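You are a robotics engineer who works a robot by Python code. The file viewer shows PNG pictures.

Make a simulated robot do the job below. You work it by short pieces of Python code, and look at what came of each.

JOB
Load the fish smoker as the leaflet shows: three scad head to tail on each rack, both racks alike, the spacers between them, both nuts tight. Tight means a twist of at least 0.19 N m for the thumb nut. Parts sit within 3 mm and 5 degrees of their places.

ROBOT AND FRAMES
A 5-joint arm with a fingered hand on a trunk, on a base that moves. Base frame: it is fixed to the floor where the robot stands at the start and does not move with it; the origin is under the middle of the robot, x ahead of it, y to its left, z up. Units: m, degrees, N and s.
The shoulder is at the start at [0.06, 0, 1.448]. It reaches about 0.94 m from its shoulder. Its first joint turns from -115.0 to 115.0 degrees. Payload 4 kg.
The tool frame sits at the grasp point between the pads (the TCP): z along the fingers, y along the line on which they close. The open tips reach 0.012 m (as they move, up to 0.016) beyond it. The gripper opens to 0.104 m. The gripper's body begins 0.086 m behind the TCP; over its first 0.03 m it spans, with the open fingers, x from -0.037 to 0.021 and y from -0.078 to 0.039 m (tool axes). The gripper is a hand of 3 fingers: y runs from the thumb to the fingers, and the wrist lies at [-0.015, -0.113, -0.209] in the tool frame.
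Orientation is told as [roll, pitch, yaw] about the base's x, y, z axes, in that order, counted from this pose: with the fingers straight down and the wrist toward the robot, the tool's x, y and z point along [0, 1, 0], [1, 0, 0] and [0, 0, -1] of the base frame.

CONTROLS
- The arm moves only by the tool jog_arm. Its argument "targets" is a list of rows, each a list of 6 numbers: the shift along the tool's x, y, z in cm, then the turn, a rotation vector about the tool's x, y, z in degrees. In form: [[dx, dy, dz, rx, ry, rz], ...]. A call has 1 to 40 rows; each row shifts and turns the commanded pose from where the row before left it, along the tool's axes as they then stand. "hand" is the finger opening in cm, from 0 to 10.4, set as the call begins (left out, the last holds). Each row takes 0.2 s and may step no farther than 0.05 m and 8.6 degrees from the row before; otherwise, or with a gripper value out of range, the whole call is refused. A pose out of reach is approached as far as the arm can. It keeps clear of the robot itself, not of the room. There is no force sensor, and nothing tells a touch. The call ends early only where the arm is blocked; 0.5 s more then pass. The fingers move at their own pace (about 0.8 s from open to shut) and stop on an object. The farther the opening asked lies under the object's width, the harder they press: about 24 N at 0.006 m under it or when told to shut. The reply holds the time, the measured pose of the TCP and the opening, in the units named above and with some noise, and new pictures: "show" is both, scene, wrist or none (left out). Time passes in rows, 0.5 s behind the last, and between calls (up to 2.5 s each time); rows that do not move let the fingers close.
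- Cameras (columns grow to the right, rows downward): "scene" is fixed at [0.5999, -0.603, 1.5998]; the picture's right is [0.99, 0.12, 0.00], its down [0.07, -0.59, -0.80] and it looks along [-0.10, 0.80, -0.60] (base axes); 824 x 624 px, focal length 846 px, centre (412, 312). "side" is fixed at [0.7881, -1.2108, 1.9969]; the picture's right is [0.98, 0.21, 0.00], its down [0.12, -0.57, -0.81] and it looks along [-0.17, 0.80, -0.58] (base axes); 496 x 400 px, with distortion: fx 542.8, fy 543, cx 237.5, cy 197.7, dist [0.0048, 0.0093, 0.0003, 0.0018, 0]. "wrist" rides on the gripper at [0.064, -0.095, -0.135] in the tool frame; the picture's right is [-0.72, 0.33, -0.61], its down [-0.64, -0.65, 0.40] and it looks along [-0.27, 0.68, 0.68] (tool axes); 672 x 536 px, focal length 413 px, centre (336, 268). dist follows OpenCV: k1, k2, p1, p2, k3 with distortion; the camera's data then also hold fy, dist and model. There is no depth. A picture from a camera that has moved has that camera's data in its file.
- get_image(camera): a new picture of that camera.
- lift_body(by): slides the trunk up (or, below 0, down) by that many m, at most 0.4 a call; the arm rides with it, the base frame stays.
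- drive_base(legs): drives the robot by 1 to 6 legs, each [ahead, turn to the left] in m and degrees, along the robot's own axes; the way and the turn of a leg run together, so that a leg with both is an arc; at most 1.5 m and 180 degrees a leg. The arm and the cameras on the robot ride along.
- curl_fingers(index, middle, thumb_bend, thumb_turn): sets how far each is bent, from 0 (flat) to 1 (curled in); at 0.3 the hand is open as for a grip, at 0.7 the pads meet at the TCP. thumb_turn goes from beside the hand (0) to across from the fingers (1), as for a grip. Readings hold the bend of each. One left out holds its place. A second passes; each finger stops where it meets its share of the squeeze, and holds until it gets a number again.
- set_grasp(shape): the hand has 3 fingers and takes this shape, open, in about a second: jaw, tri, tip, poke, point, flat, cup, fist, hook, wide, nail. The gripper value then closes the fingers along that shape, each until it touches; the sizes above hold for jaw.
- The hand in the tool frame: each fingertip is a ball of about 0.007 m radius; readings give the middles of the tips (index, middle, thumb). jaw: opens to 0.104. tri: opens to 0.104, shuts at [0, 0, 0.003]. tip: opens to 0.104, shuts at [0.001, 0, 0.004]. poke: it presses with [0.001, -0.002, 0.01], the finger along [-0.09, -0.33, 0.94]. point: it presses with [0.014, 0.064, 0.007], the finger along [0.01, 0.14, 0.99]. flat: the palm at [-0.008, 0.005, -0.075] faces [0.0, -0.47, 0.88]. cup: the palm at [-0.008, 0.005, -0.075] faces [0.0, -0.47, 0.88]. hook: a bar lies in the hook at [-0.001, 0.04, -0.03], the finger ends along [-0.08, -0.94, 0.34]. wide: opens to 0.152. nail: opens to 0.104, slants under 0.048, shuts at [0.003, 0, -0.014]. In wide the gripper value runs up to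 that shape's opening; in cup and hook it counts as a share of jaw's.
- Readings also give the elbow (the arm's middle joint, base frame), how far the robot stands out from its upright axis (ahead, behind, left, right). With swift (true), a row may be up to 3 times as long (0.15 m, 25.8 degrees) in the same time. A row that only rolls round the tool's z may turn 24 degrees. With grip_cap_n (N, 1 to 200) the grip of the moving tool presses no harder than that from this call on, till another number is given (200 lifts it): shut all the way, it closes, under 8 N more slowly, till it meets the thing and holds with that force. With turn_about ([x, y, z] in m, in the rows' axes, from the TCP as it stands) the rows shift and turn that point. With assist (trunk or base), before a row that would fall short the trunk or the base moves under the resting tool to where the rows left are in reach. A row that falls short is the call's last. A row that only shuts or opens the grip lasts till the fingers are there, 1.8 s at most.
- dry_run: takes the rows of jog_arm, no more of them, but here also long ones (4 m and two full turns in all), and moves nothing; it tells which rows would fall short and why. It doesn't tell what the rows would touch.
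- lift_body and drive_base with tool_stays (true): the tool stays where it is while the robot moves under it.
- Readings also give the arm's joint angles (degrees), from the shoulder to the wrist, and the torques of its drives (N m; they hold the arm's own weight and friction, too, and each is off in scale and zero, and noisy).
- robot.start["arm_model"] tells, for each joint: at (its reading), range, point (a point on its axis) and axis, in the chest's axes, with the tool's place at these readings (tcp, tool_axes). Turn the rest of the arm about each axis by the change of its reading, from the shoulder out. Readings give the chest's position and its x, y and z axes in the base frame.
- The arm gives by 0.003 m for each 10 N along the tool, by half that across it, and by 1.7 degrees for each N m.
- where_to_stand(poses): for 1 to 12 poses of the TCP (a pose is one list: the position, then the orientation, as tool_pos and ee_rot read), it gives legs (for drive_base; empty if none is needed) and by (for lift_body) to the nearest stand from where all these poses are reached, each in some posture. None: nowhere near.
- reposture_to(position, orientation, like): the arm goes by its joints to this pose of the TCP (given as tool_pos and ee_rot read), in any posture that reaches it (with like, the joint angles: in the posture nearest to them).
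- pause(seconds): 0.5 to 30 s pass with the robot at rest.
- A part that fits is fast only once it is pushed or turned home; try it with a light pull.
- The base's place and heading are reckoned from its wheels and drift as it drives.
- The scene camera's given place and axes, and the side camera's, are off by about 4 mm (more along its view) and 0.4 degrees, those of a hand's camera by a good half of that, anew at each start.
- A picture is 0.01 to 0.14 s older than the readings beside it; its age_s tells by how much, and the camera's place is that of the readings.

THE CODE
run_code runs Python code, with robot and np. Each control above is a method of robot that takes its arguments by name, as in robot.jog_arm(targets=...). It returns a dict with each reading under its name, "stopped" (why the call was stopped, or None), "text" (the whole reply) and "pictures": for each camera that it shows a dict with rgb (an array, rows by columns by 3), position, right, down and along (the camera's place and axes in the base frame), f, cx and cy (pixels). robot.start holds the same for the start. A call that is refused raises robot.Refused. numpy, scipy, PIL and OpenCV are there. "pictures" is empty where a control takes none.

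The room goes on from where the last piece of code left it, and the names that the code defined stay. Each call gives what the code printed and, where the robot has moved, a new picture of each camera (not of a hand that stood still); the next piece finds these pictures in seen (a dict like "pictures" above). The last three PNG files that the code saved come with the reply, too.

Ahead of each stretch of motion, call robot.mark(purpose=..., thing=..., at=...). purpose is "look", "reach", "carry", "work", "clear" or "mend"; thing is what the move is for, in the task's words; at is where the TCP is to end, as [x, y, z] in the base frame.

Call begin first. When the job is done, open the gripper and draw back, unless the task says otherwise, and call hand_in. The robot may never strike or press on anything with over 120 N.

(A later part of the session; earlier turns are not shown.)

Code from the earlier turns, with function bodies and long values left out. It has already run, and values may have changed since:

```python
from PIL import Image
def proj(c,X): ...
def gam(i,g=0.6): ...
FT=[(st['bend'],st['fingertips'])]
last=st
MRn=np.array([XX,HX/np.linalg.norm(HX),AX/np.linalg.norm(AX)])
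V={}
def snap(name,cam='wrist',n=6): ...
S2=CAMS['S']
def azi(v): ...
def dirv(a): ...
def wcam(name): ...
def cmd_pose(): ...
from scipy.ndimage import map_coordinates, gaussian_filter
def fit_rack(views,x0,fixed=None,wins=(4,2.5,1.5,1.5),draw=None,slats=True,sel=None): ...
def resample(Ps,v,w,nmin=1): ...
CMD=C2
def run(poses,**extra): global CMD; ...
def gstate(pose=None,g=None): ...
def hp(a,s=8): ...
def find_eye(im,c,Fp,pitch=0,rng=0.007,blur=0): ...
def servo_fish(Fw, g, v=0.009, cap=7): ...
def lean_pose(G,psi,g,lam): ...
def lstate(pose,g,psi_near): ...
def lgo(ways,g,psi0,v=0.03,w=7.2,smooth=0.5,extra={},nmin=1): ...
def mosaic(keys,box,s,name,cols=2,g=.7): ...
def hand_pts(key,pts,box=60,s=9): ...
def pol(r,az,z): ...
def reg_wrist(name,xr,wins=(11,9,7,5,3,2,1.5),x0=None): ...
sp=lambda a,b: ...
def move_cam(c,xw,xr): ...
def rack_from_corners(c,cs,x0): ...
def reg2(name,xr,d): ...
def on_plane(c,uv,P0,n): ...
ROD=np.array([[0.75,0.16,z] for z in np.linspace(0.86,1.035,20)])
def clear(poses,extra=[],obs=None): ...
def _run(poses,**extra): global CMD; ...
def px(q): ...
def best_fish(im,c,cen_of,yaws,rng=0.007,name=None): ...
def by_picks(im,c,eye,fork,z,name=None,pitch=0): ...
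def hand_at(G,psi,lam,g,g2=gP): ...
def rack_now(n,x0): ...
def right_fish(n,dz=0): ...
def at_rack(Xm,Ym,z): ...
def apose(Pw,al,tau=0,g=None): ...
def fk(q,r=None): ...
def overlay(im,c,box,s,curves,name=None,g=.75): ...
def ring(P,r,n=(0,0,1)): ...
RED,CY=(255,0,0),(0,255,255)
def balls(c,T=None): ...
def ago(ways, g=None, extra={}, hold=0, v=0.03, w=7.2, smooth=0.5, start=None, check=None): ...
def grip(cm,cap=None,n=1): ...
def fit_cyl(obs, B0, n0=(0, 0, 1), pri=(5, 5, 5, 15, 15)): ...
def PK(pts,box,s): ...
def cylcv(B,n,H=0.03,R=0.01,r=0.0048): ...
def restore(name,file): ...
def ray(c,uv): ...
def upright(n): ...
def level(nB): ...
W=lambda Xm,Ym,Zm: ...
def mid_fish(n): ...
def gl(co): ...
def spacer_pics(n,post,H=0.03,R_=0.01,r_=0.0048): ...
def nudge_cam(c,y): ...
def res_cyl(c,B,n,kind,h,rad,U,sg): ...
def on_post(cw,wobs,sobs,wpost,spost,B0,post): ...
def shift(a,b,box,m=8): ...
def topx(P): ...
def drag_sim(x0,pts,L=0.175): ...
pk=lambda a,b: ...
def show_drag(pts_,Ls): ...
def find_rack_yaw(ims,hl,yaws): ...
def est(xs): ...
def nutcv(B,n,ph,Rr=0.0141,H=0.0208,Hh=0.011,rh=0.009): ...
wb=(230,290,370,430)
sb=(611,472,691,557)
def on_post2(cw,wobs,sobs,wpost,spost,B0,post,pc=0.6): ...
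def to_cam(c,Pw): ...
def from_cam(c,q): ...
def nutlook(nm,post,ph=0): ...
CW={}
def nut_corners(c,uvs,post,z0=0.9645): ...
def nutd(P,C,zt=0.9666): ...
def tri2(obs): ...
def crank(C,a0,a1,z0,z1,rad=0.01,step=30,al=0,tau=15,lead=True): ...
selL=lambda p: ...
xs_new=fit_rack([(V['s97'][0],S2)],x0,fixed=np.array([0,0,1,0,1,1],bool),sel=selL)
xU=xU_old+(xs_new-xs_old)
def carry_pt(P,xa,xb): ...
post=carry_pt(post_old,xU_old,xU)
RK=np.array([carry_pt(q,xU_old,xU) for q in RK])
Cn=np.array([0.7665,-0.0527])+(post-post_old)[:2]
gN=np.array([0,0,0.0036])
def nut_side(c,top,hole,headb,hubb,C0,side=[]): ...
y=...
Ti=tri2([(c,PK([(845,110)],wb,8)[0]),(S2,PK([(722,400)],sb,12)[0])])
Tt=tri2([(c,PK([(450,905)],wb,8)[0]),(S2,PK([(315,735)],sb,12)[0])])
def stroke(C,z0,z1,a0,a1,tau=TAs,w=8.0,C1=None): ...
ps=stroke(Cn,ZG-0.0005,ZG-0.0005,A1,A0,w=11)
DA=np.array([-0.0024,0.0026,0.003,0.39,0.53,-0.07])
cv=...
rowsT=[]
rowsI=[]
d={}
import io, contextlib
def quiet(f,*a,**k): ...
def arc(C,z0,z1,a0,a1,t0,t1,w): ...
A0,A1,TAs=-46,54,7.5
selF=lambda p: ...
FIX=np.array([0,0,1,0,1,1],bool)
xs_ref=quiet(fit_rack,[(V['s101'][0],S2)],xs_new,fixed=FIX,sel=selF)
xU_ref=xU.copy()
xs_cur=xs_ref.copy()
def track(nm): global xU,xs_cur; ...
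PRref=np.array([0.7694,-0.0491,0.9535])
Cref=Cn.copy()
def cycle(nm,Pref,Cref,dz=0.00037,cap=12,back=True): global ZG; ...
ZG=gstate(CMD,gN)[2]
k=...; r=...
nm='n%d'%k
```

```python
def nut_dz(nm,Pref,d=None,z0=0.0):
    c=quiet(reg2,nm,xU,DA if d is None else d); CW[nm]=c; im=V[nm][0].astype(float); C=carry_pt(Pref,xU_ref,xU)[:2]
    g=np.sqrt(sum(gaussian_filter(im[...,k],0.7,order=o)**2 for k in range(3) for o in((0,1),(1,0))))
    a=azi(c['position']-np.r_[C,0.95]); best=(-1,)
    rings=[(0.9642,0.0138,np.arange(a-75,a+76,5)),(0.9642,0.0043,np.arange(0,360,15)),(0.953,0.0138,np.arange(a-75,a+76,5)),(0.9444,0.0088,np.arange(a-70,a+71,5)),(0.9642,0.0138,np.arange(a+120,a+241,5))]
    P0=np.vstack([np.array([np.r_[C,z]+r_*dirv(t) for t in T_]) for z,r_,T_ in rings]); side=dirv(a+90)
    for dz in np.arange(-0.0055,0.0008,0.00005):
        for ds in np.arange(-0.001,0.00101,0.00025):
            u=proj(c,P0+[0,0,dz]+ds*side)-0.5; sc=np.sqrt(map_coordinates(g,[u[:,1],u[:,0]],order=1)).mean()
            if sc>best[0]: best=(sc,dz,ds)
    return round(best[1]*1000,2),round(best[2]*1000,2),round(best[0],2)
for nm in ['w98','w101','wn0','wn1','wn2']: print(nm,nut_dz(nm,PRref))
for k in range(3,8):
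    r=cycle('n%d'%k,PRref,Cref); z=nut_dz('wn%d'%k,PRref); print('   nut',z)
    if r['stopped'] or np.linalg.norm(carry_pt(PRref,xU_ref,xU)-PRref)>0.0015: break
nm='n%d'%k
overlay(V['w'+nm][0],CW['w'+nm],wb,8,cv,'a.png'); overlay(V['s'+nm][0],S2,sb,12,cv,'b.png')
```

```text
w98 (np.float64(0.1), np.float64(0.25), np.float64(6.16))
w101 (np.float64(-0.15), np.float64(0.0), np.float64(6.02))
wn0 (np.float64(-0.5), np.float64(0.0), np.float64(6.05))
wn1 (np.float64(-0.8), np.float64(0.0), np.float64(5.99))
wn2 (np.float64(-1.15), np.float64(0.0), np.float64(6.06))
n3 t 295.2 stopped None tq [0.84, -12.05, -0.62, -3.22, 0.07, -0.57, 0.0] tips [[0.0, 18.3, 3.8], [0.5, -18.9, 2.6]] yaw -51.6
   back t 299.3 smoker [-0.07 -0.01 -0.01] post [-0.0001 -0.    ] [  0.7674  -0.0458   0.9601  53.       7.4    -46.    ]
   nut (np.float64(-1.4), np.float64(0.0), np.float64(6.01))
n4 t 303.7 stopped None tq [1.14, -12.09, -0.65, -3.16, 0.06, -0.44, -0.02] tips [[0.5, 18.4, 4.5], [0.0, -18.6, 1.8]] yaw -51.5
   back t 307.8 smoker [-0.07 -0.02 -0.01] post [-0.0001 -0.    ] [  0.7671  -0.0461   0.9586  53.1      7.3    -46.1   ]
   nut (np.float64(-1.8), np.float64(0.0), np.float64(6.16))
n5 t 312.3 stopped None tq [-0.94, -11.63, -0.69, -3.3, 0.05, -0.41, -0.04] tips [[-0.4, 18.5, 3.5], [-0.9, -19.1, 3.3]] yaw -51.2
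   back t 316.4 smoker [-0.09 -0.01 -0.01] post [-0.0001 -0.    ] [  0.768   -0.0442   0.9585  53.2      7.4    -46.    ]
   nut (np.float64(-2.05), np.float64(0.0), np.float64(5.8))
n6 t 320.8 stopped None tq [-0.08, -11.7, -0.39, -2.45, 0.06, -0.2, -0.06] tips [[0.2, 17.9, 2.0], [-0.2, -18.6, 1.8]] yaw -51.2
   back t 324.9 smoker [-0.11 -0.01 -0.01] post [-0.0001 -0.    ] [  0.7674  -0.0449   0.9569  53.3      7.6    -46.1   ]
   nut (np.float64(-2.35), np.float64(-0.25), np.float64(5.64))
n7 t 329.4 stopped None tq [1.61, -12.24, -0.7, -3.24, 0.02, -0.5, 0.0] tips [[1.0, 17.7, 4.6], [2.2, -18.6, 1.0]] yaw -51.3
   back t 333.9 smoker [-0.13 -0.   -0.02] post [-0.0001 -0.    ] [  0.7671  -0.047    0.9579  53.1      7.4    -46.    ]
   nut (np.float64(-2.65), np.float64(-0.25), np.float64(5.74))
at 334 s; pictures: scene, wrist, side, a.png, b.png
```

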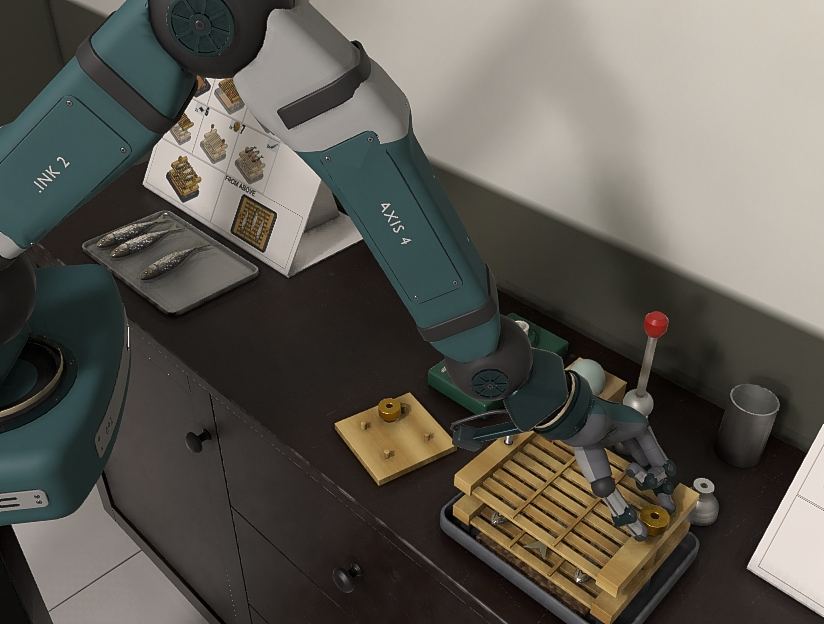

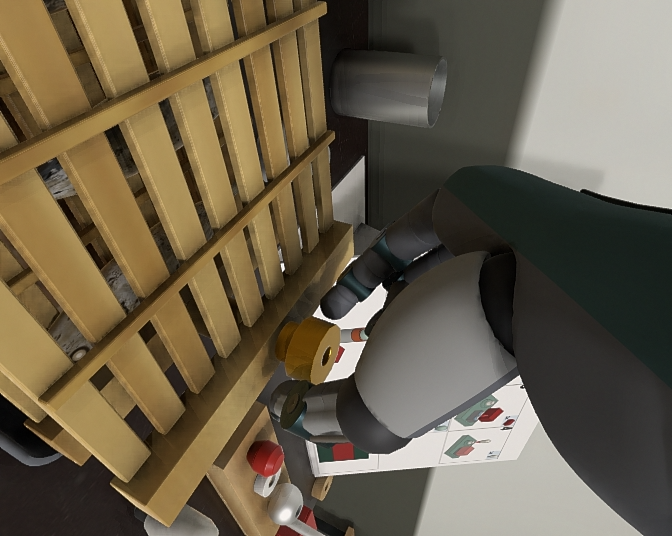

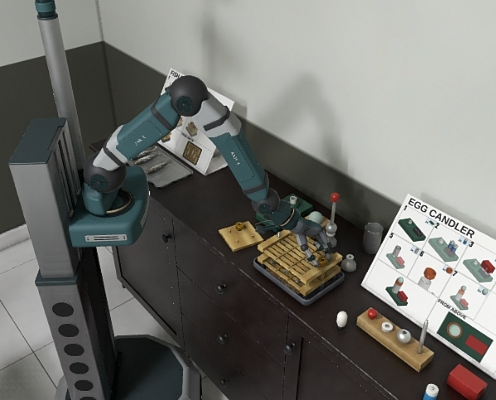

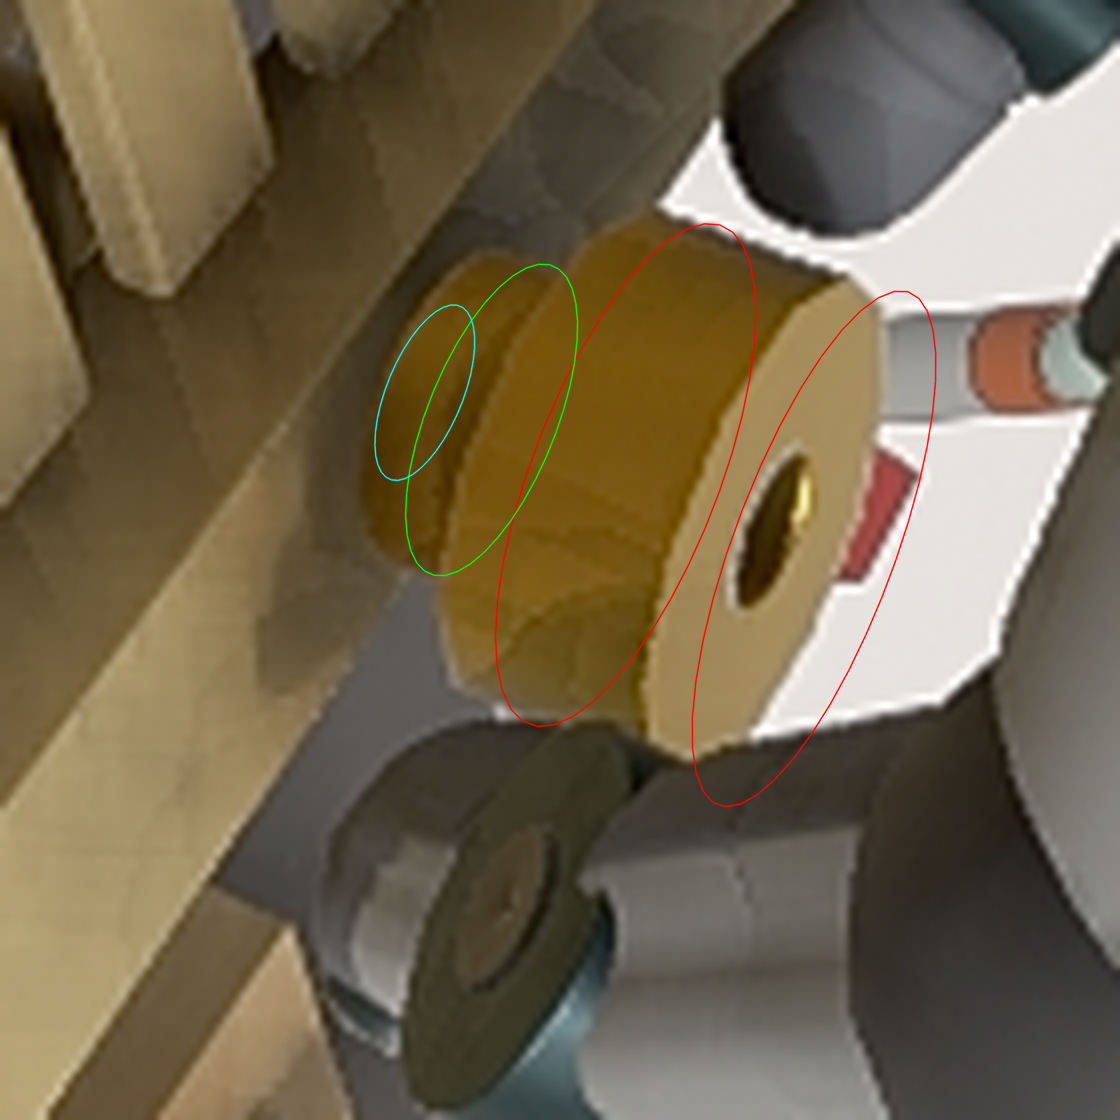

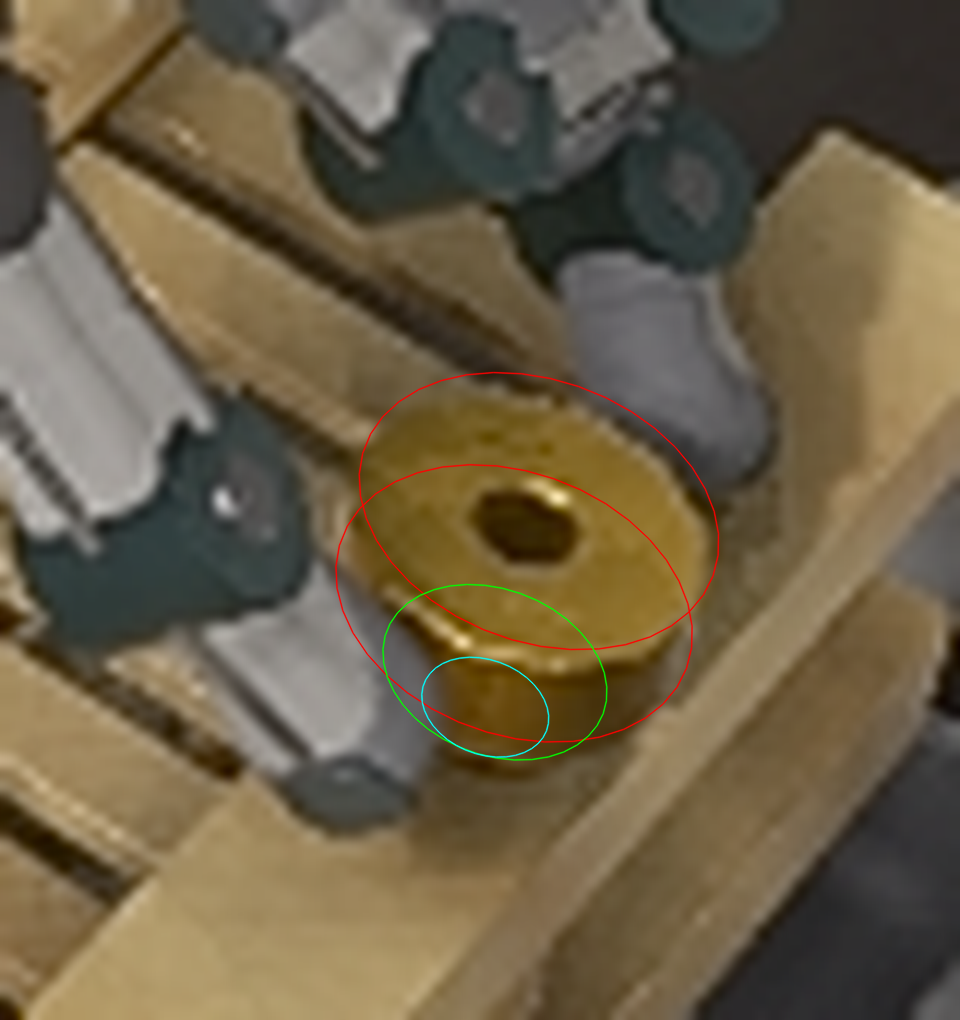

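```python
for k in range(8,10):
    r=cycle('n%d'%k,PRref,Cref,dz=0.0003); z=nut_dz('wn%d'%k,PRref); print('   nut',z)
    if r['stopped'] or np.linalg.norm(carry_pt(PRref,xU_ref,xU)-PRref)>0.0015: break
nm='n%d'%k
def rings_at(Pref,dz):
    C=carry_pt(Pref,xU_ref,xU)[:2]
    return [(ring(np.r_[C,0.9642+dz],0.0139),RED),(ring(np.r_[C,0.9444+dz],0.0088),(0,255,0)),(ring(np.r_[C,0.940],0.0088),CY)]
overlay(V['w'+nm][0],CW['w'+nm],wb,8,rings_at(PRref,z[0]/1000),'a.png',g=0.6)
g1=robot.get_image(camera='wrist'); print([k_ for k_ in g1.keys()])
```

```text
n8 t 338.5 stopped None tq [-0.23, -12.19, -0.53, -2.96, 0.09, -0.45, 0.0] tips [[0.4, 17.9, 4.4], [0.3, -18.6, 1.8]] yaw -51.3
   back t 342.6 smoker [-0.13 -0.   -0.03] post [-0.0002 -0.    ] [  0.7664  -0.045    0.958   53.2      7.5    -46.    ]
   nut (np.float64(-3.0), np.float64(0.0), np.float64(5.68))
n9 t 346.9 stopped None tq [0.68, -12.57, -0.6, -4.33, 0.0, -0.65, -0.05] tips [[0.3, 19.0, 4.1], [-0.4, -18.4, 3.5]] yaw -51.0
   back t 350.9 smoker [-0.15  0.01 -0.01] post [-0.0002 -0.    ] [  0.7656  -0.0445   0.9584  53.2      7.4    -45.9   ]
   nut (np.float64(-3.25), np.float64(0.0), np.float64(5.51))
['stopped', 'text', 'taken', 'pictures']
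at 351 s; pictures: scene, wrist, side, a.png
```

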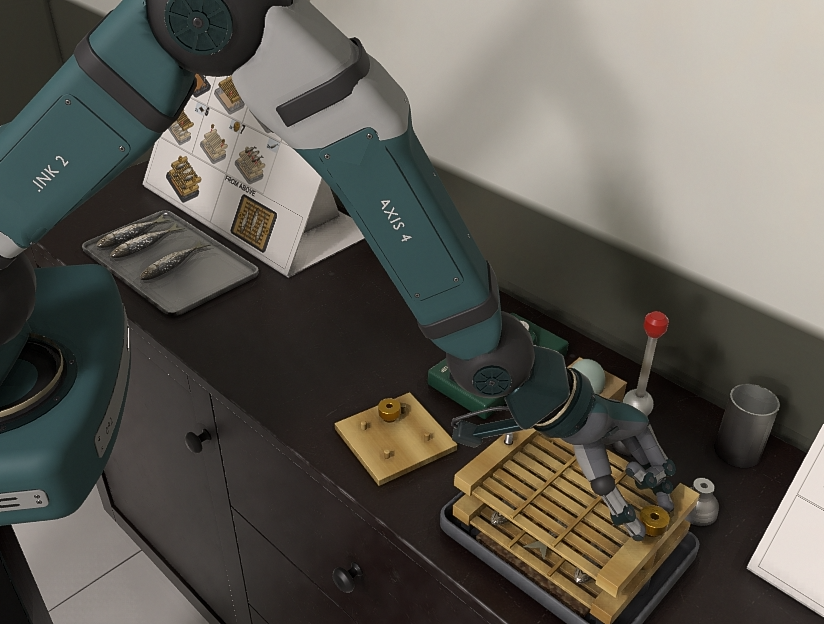

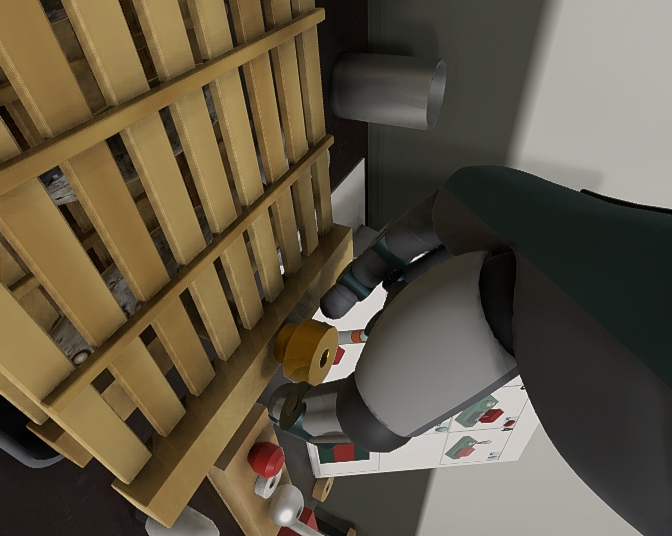

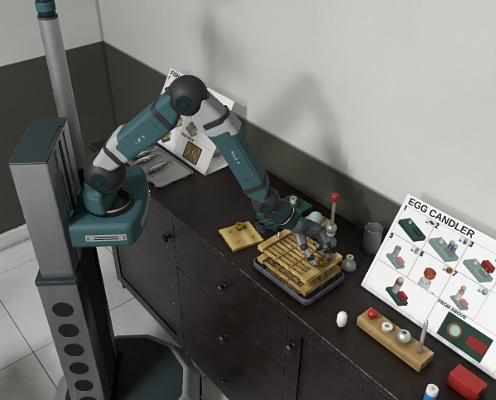

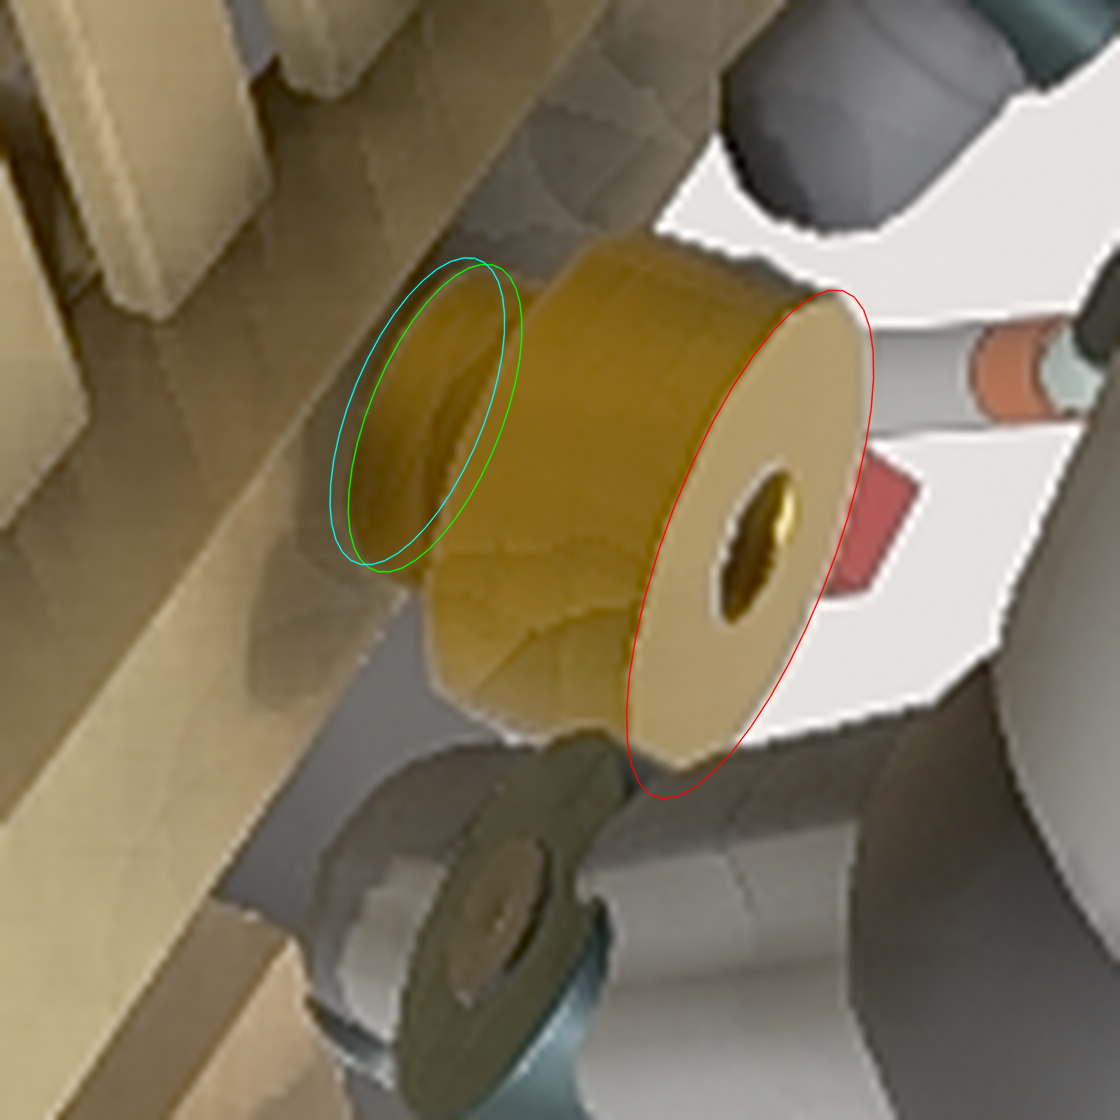

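```python
LOG=[]
def seg(nm,al,dz=0.00008,first=False,cap=12,w=8.0,**ex):
    s=gstate(CMD,gN); ps=arc(s[:2],s[2],s[2]-dz,s[5],al,s[4],s[4],w*0.92)
    if first: ps=[CMD]+ps; ex.update(hand=2.0,grip_cap_n=cap)
    r=quiet(run,ps,**ex); d=track(nm); snap('w'+nm,n=2); g=gstate(None,gN); w_=gstate(CMD,gN); tq=r['joint torques']; T=np.array(r['fingertips'])[[0,2]]*1000
    LOG.append((nm,al,tq,T,d,g))
    print(nm,'t',r['time_s'],r['stopped'],'al',al,'yaw',g[3].round(1),'lag',(g[3]-w_[3]).round(1),'tq',[tq[i] for i in(0,1,3,5,6)],'tips',T.round(1).tolist(),'smoker',d); return r,d
def back(nm,Pref,dz=0.0,a0=None):
    s=gstate(CMD,gN); r=quiet(run,[CMD]+arc(s[:2],s[2],s[2]-dz,s[5],A0 if a0 is None else a0,s[4],s[4],12.5),swift=True,hand=3.8,grip_cap_n=200)
    d=track(nm); snap('w'+nm,n=4); print('   back t',r['time_s'],'smoker',d,'tq',r['joint torques'],'nut',nut_dz('w'+nm,Pref) if a0 is None else ''); return r
def felt(nm,Pref,lower=0.0):
    d0=((xs_cur-xs_ref)*[1e3,1e3,1e3,1,1,1])[[0,1,3]]
    if lower:
        pass
    for i,al in enumerate((-19,0,19,54)):
        r,d=seg(nm+'_%d'%i,al,first=(i==0))
        if r['stopped'] or abs(d[2]-d0[2])>0.5 or r['joint torques'][6]>0.17: return False
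    return True
s=gstate(CMD,gN); quiet(run,[apose(s[:3]-[0,0,0.001],s[5],s[4],gN)])
for k in range(10,13):
    ok=felt('n%d'%k,PRref)
    if not ok: break
    back('n%d'%k,PRref)
```

```text
n10_0 t 354.1 None al -19 yaw 31.4 lag 0.1 tq [0.05, -14.47, -7.22, -0.69, 0.01] tips [[1.6, 18.4, 4.0], [-0.3, -20.5, 3.5]] smoker [-0.11  0.01 -0.02]
n10_1 t 355.8 None al 0 yaw 1.5 lag -0.0 tq [0.63, -14.96, -8.34, -0.69, 0.06] tips [[1.6, 18.4, 4.0], [-0.3, -20.5, 3.5]] smoker [-0.14  0.03  0.  ]
n10_2 t 357.4 None al 19 yaw -27.7 lag 0.1 tq [-0.18, -14.02, -5.97, -0.19, -0.06] tips [[1.3, 19.0, 3.8], [1.2, -19.6, 3.5]] smoker [-0.13  0.03 -0.  ]
n10_3 t 359.2 None al 54 yaw -51.3 lag -0.1 tq [0.38, -12.45, -3.48, -0.53, 0.03] tips [[0.5, 18.4, 3.4], [0.1, -18.6, 3.3]] smoker [-0.18 -0.09  0.  ]
   back t 363.4 smoker [-0.14 -0.01 -0.03] tq [0.81, -12.88, -0.79, -6.31, 0.0, -0.85, 0.05] nut (np.float64(-3.65), np.float64(-0.25), np.float64(5.67))
n11_0 t 366.1 None al -19 yaw 31.3 lag -0.1 tq [-0.05, -13.27, -6.54, -0.15, 0.07] tips [[1.6, 16.6, 3.8], [0.2, -21.2, 3.3]] smoker [-0.12  0.01 -0.02]
n11_1 t 367.6 None al 0 yaw 1.7 lag 0.2 tq [0.19, -14.07, -5.53, 0.19, 0.03] tips [[0.6, 17.3, 3.7], [0.1, -19.4, 1.5]] smoker [-0.14  0.02 -0.01]
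n11_2 t 369.2 None al 19 yaw -27.7 lag 0.1 tq [-0.21, -13.78, -5.45, 0.14, -0.02] tips [[-0.2, 18.1, 3.9], [1.0, -19.4, 2.6]] smoker [-0.15  0.05  0.  ]
n11_3 t 371.1 None al 54 yaw -51.3 lag -0.1 tq [-0.51, -12.16, -2.38, -0.08, -0.12] tips [[-0.2, 18.1, 3.9], [1.0, -19.4, 2.6]] smoker [-0.23 -0.09  0.02]
   back t 375.2 smoker [-0.17  0.01 -0.02] tq [0.67, -12.77, -0.63, -6.24, 0.02, -0.74, 0.0] nut (np.float64(-3.95), np.float64(-0.25), np.float64(5.59))
n12_0 t 377.4 None al -19 yaw 31.4 lag 0.0 tq [0.78, -13.35, -6.84, -0.31, 0.06] tips [[1.2, 17.1, 4.3], [-1.2, -20.8, 3.1]] smoker [-0.14  0.02 -0.02]
n12_1 t 379.0 None al 0 yaw 1.6 lag 0.0 tq [0.27, -13.74, -6.32, -0.25, 0.02] tips [[-0.6, 17.2, 4.0], [-0.9, -19.9, 2.7]] smoker [-0.16  0.03 -0.02]
n12_2 t 380.6 None al 19 yaw -27.7 lag 0.0 tq [0.44, -13.03, -5.69, 0.06, -0.07] tips [[0.3, 17.9, 4.0], [0.1, -19.4, 3.4]] smoker [-0.15  0.04 -0.01]
n12_3 t 382.4 None al 54 yaw -51.2 lag -0.1 tq [-0.69, -11.74, -1.79, -0.1, -0.08] tips [[0.3, 17.9, 4.0], [-0.8, -19.3, 1.9]] smoker [-0.24 -0.06  0.  ]
   back t 386.5 smoker [-0.2   0.02 -0.03] tq [0.6, -13.34, -0.72, -6.06, 0.02, -0.67, 0.07] nut (np.float64(-4.2), np.float64(0.0), np.float64(5.55))
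at 386 s; pictures: scene, wrist, side
```

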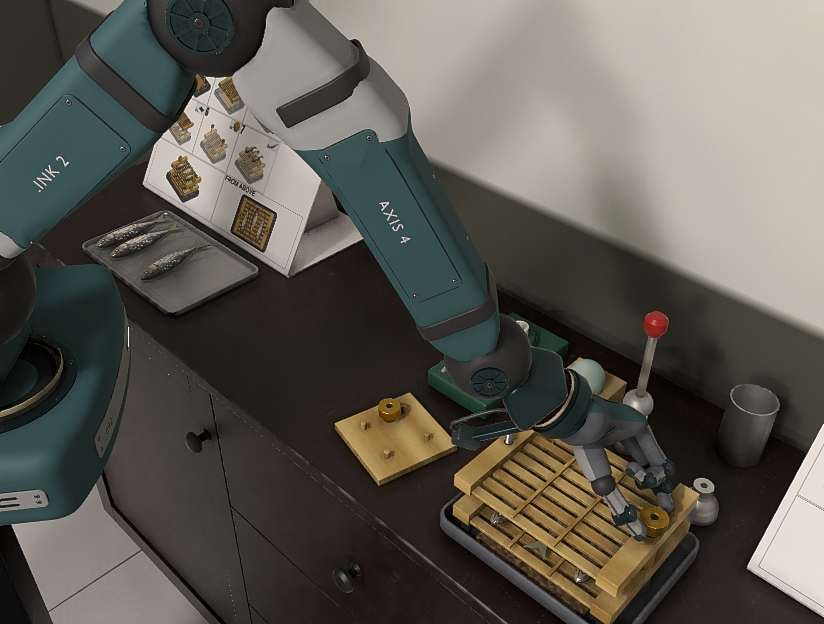

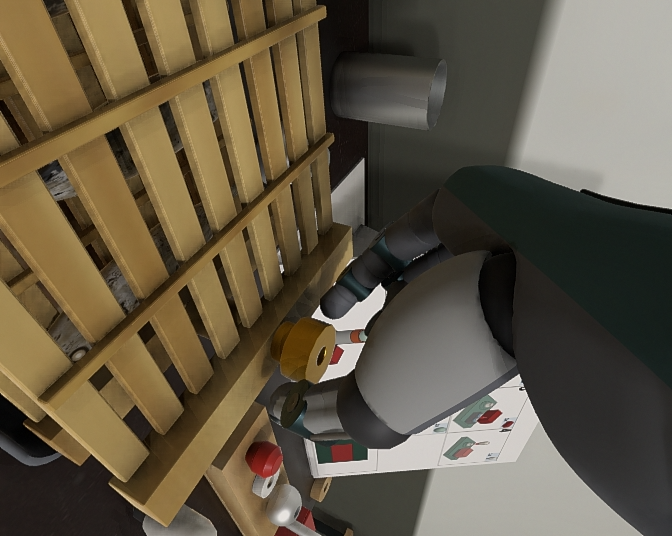

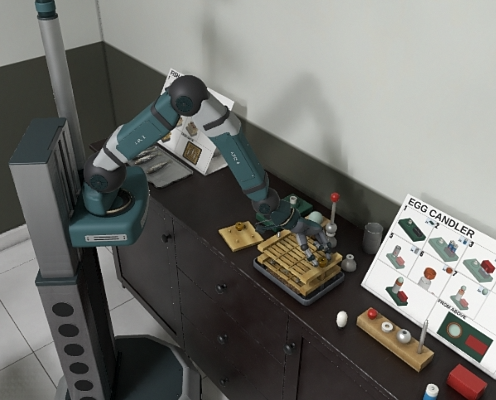

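```python
overlay(V['wn12'][0],CW['wn12'],wb,8,rings_at(PRref,-0.0042),'a.png',g=0.6)
for k in range(13,15):
    ok=felt('n%d'%k,PRref)
    if not ok: break
    back('n%d'%k,PRref)
```

```text
n13_0 t 388.8 None al -19 yaw 31.3 lag -0.1 tq [0.27, -13.83, -7.65, -0.53, 0.05] tips [[0.8, 17.9, 3.6], [-0.5, -19.7, 2.4]] smoker [-0.16  0.04 -0.04]
n13_1 t 390.4 None al 0 yaw 1.5 lag 0.0 tq [2.16, -14.78, -8.0, -0.51, -0.04] tips [[-0.1, 17.6, 2.4], [-0.5, -19.2, 3.2]] smoker [-0.18  0.05 -0.02]
n13_2 t 392.0 None al 19 yaw -28.0 lag -0.2 tq [0.91, -13.31, -5.86, -0.23, -0.05] tips [[-0.6, 18.0, 4.5], [0.0, -18.7, 2.3]] smoker [-0.24  0.09 -0.04]
n13_3 t 393.8 None al 54 yaw -51.2 lag 0.0 tq [-0.45, -11.66, -2.35, 0.02, -0.09] tips [[0.0, 19.4, 3.7], [-0.9, -17.8, 2.9]] smoker [-0.33 -0.01 -0.04]
   back t 397.8 smoker [-0.28  0.06 -0.07] tq [0.91, -12.64, -0.47, -6.21, 0.02, -0.69, 0.01] nut (np.float64(-4.35), np.float64(0.0), np.float64(5.58))
n14_0 t 400.5 None al -19 yaw 31.4 lag 0.1 tq [1.15, -13.66, -5.92, -0.25, 0.02] tips [[-1.1, 17.4, 3.4], [-2.4, -19.7, 1.7]] smoker [-0.23  0.14 -0.09]
n14_1 t 402.1 None al 0 yaw 1.7 lag 0.2 tq [1.01, -12.29, -5.15, 0.4, -0.02] tips [[-1.1, 17.4, 3.4], [-0.8, -19.7, 2.1]] smoker [-0.2   0.2  -0.15]
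n14_2 t 403.7 None al 19 yaw -27.7 lag 0.1 tq [1.9, -11.71, -2.88, 0.82, -0.22] tips [[-0.3, 15.6, 3.8], [3.4, -18.0, 2.0]] smoker [-1.41 -0.71 -0.83]
at 404 s; pictures: scene, wrist, side, a.png
```

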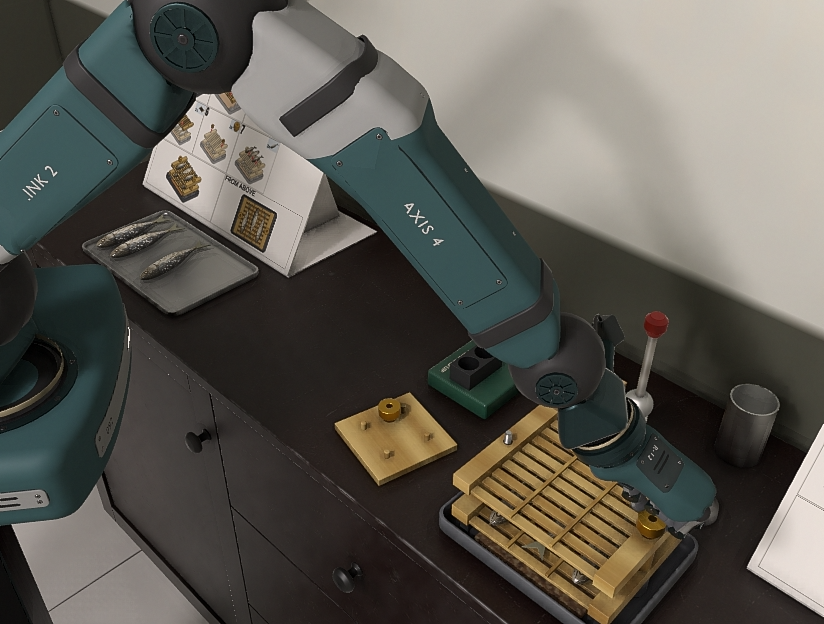

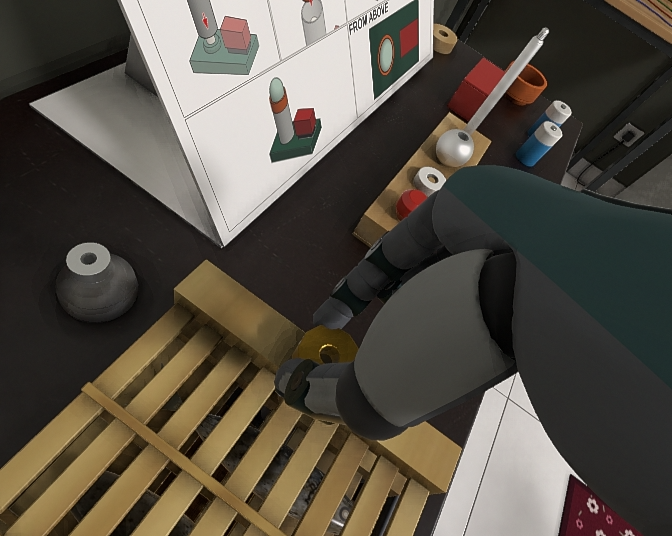

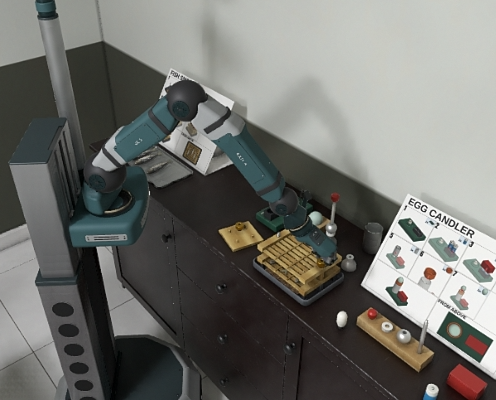

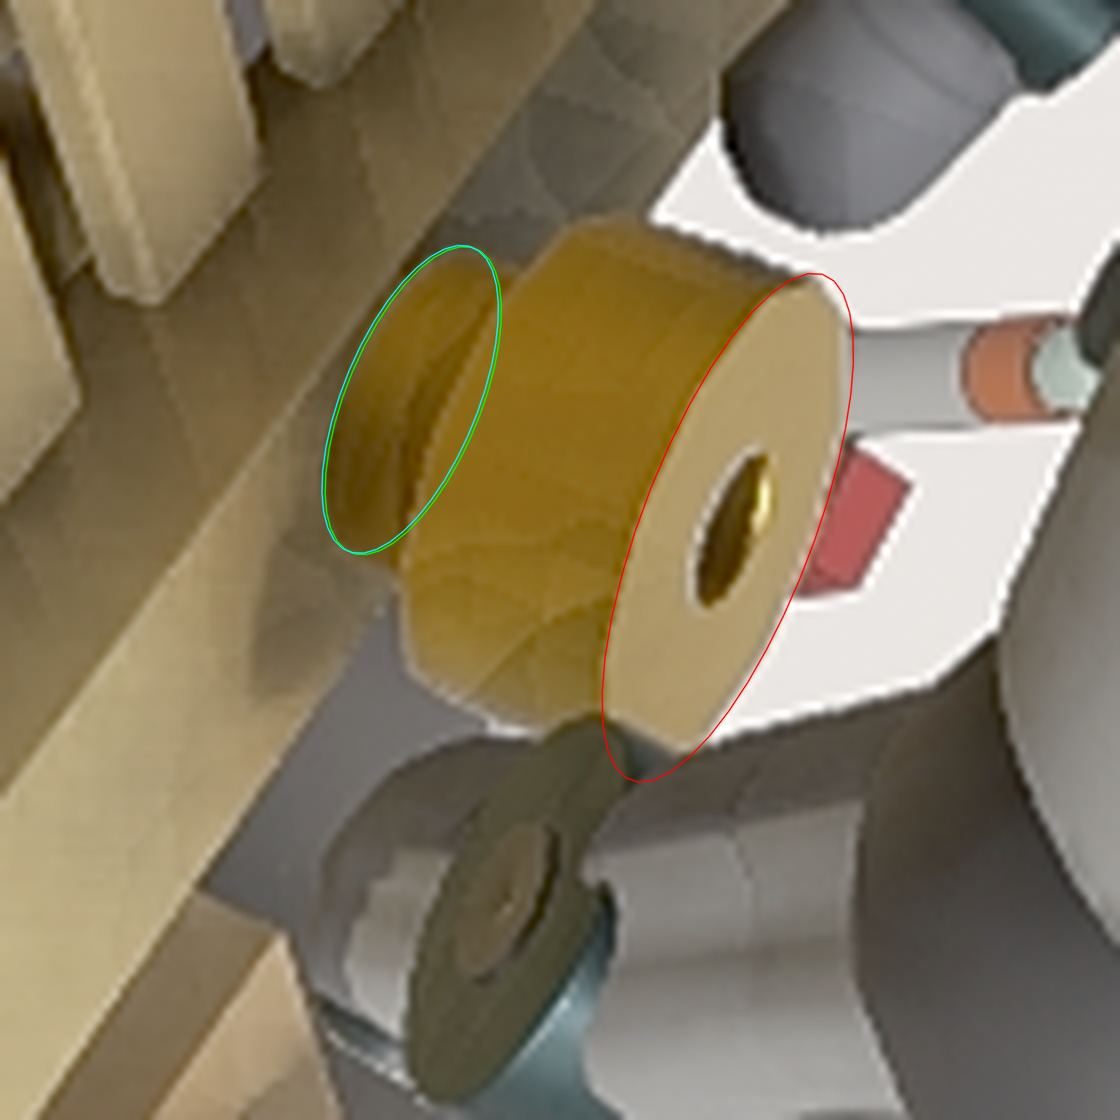

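```python
def sheet(names,box,s,name,g=0.65,cols=3):
    ims=[np.array(Image.fromarray(gam(V[n_][0],g)).crop(box).resize((int((box[2]-box[0])*s),int((box[3]-box[1])*s)),Image.LANCZOS)) for n_ in names]
    while len(ims)%cols: ims.append(np.zeros_like(ims[0]))
    Image.fromarray(np.vstack([np.hstack(ims[i:i+cols]) for i in range(0,len(ims),cols)])).save(name)
bx=(255,290,375,420)
sheet(['wn12_0','wn12_1','wn12_2','wn13_0','wn13_1','wn13_2','wn14_0','wn14_1','wn14_2'],bx,3.6,'a.png')
sheet(['sn12_0','sn12_1','sn12_2','sn13_0','sn13_1','sn13_2','sn14_0','sn14_1','sn14_2'],(615,485,695,555),5.5,'b.png')
print(last['bend'],last['width'],gstate(None,gN),gstate(CMD,gN))
```

```text
[0.62, 1.0, 0.6, 1.0] 0.0229 [  0.7689  -0.0444   0.9597 -27.7      7.4     19.    ] [  0.7669  -0.0455   0.9596 -27.7683   7.4042  18.9321]
at 404 s; pictures: a.png, b.png
```

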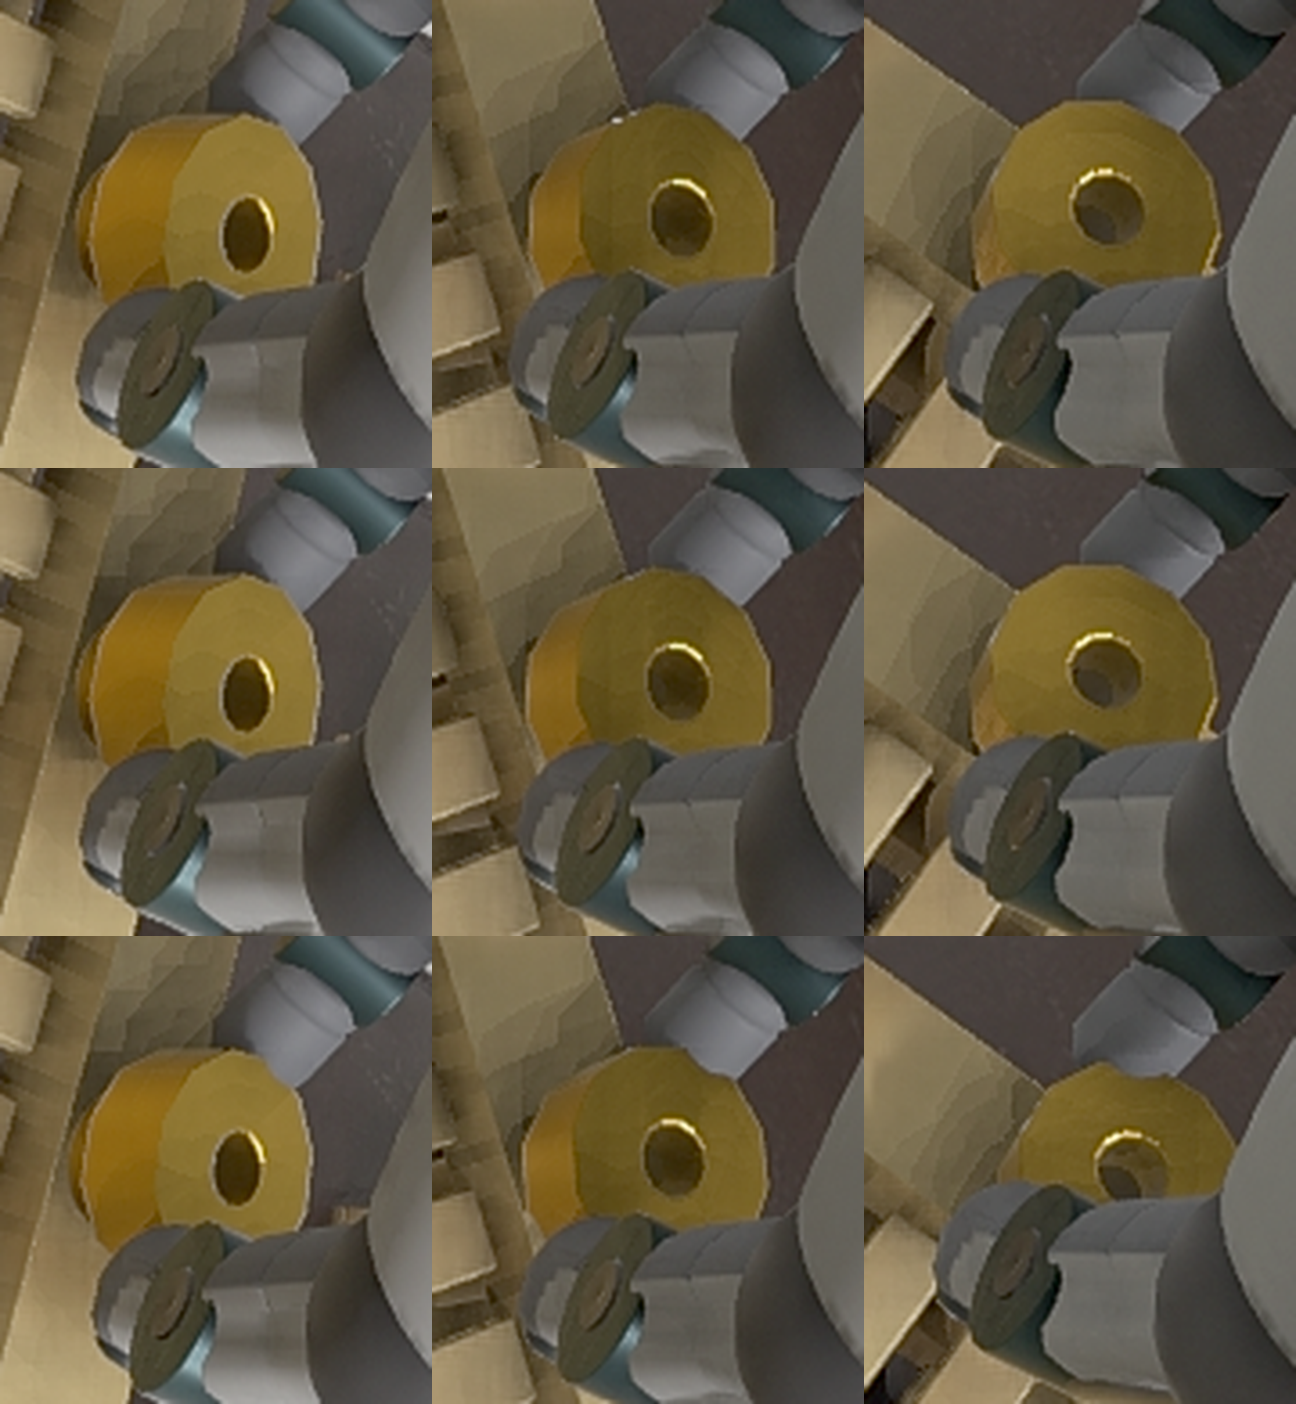

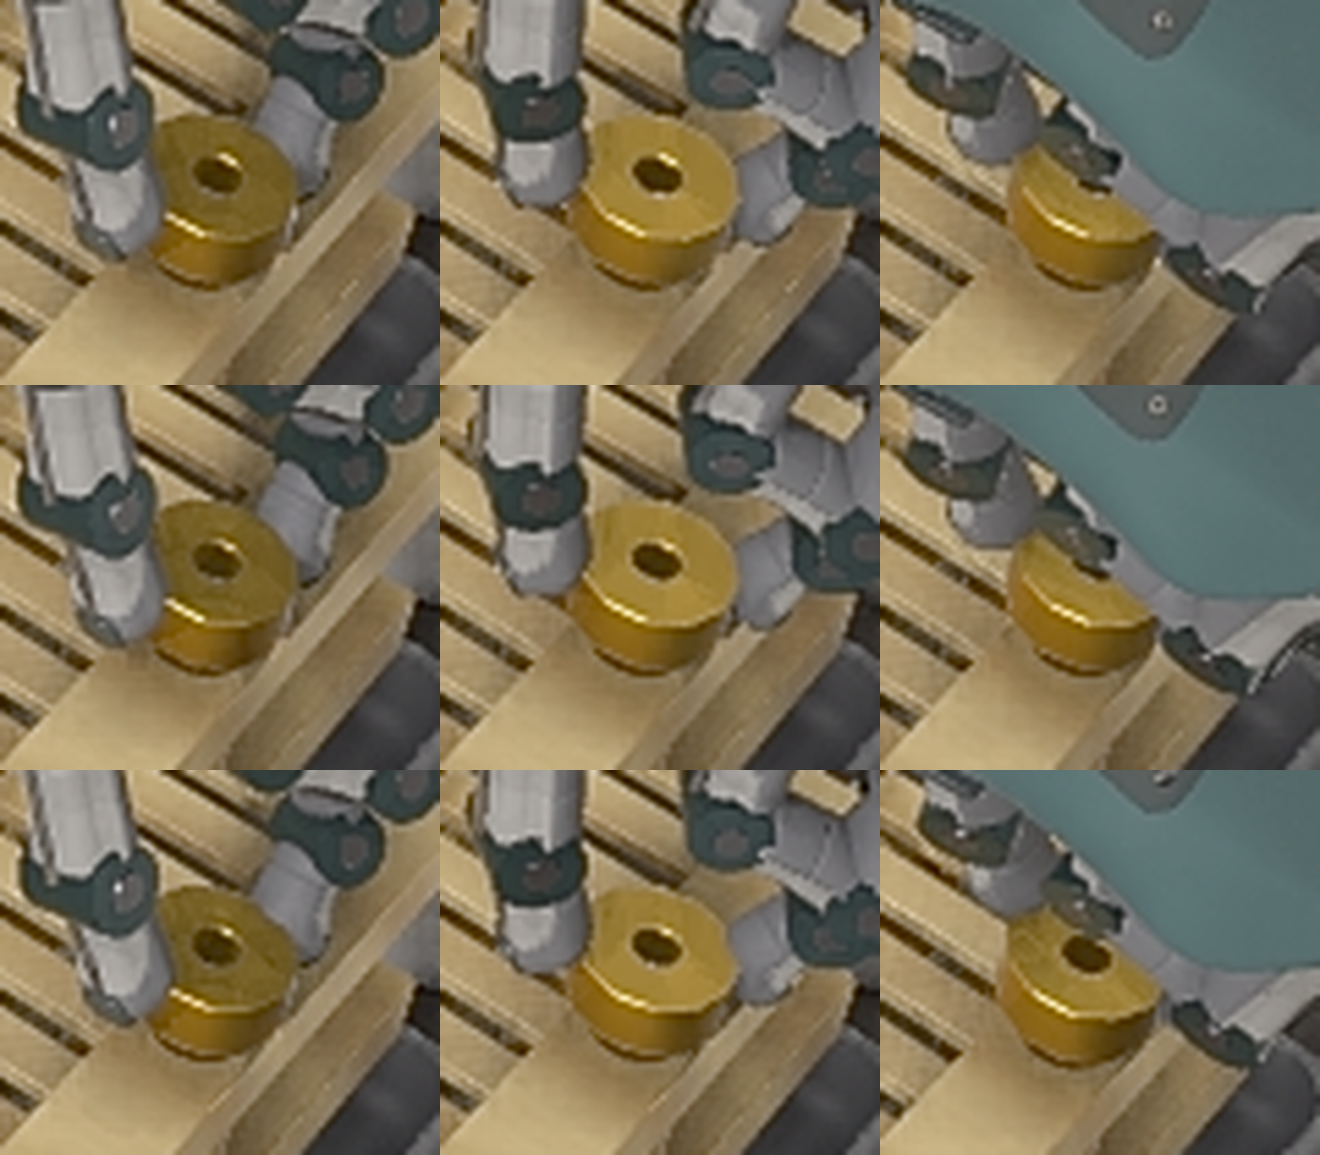

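```python
CMD=cmd_pose(); s=gstate(CMD,gN); print(s)
robot.mark(purpose='mend',thing='grip the right thumb nut anew at mid height',at=list(map(float,apose(np.r_[Cn,0.957],-40,5,gN)[0])))
r=quiet(run,[CMD],hand=3.9,grip_cap_n=200); d=track('t0'); Pn=carry_pt(PRref,xU_ref,xU); print(d,Pn-PRref)
C=Cn+(Pn-PRref)[:2]
D=[apose(np.r_[s[:2]+(C-s[:2])*min(1,2*t),s[2]+(0.9568-s[2])*t],s[5]+(-40-s[5])*t,s[4]+(5-s[4])*t,gN) for t in np.linspace(0,1,60)]
r=run(resample(D,0.03,11,1),swift=True); print(gstate(None,gN),gstate(cmd_pose(),gN),gstate(CMD,gN))
d=track('t1'); snap('wt1'); print(d,nut_dz('wt1',PRref)); c=CW['wt1']
def tipcv(c,nm):
    p,R=V[nm][2]; c0=wcam(nm); out=[]
    for q in qT: out.append(from_cam(c,q))
    return out
qT=[to_cam(CW['w98'],Ti),to_cam(CW['w98'],Tt)]
Tn=[from_cam(c,q) for q in qT]; Pn=carry_pt(PRref,xU_ref,xU); print('tips',np.round(Tn,4),'mid - head centre',((Tn[0]+Tn[1])/2-np.r_[Pn[:2],0.9543])*1000)
overlay(V['wt1'][0],c,wb,8,rings_at(PRref,-0.0044)+[(ring(t,0.007,c['along']),CY) for t in Tn],'a.png',g=0.6); overlay(V['st1'][0],S2,sb,12,rings_at(PRref,-0.0044)+[(ring(t,0.007,S2['along']),CY) for t in Tn],'b.png')
```

```text
[  0.7669  -0.0455   0.9596 -27.7683   7.4042  18.9321]
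[-1.64 -0.89 -0.91] [-0.0025 -0.002   0.    ]
t 407.6 stopped None pos [0.7622, -0.0481, 0.9593] rot [-40.0, 5.1, 48.0] q [10.9, 39.0, 0.0, 111.7, 0.0, -19.1, -58.7] tq [-0.2, -13.02, -0.47, -6.77, 0.01, -0.74, 0.03]
  bend [0.54, 0.93, 0.56, 1.0] xhd [[0.0, 18.9, 19.6], [-9.5, 25.3, -41.2], [-0.3, -22.9, -13.8]]
[  0.7638  -0.0498   0.9566  48.       5.1    -40.    ] [  0.7645  -0.049    0.9567  48.0482   4.9963 -39.9894] [  0.7648  -0.0491   0.9568  48.0529   5.     -40.    ]
[-1.64 -0.93 -0.95] (np.float64(-4.35), np.float64(0.25), np.float64(5.76))
tips [[ 0.7859 -0.0314  0.952 ]
 [ 0.7484 -0.0712  0.9553]] mid - head centre [ 0.2752 -0.0879 -0.6427]
at 408 s; pictures: scene, wrist, side, a.png, b.png
```

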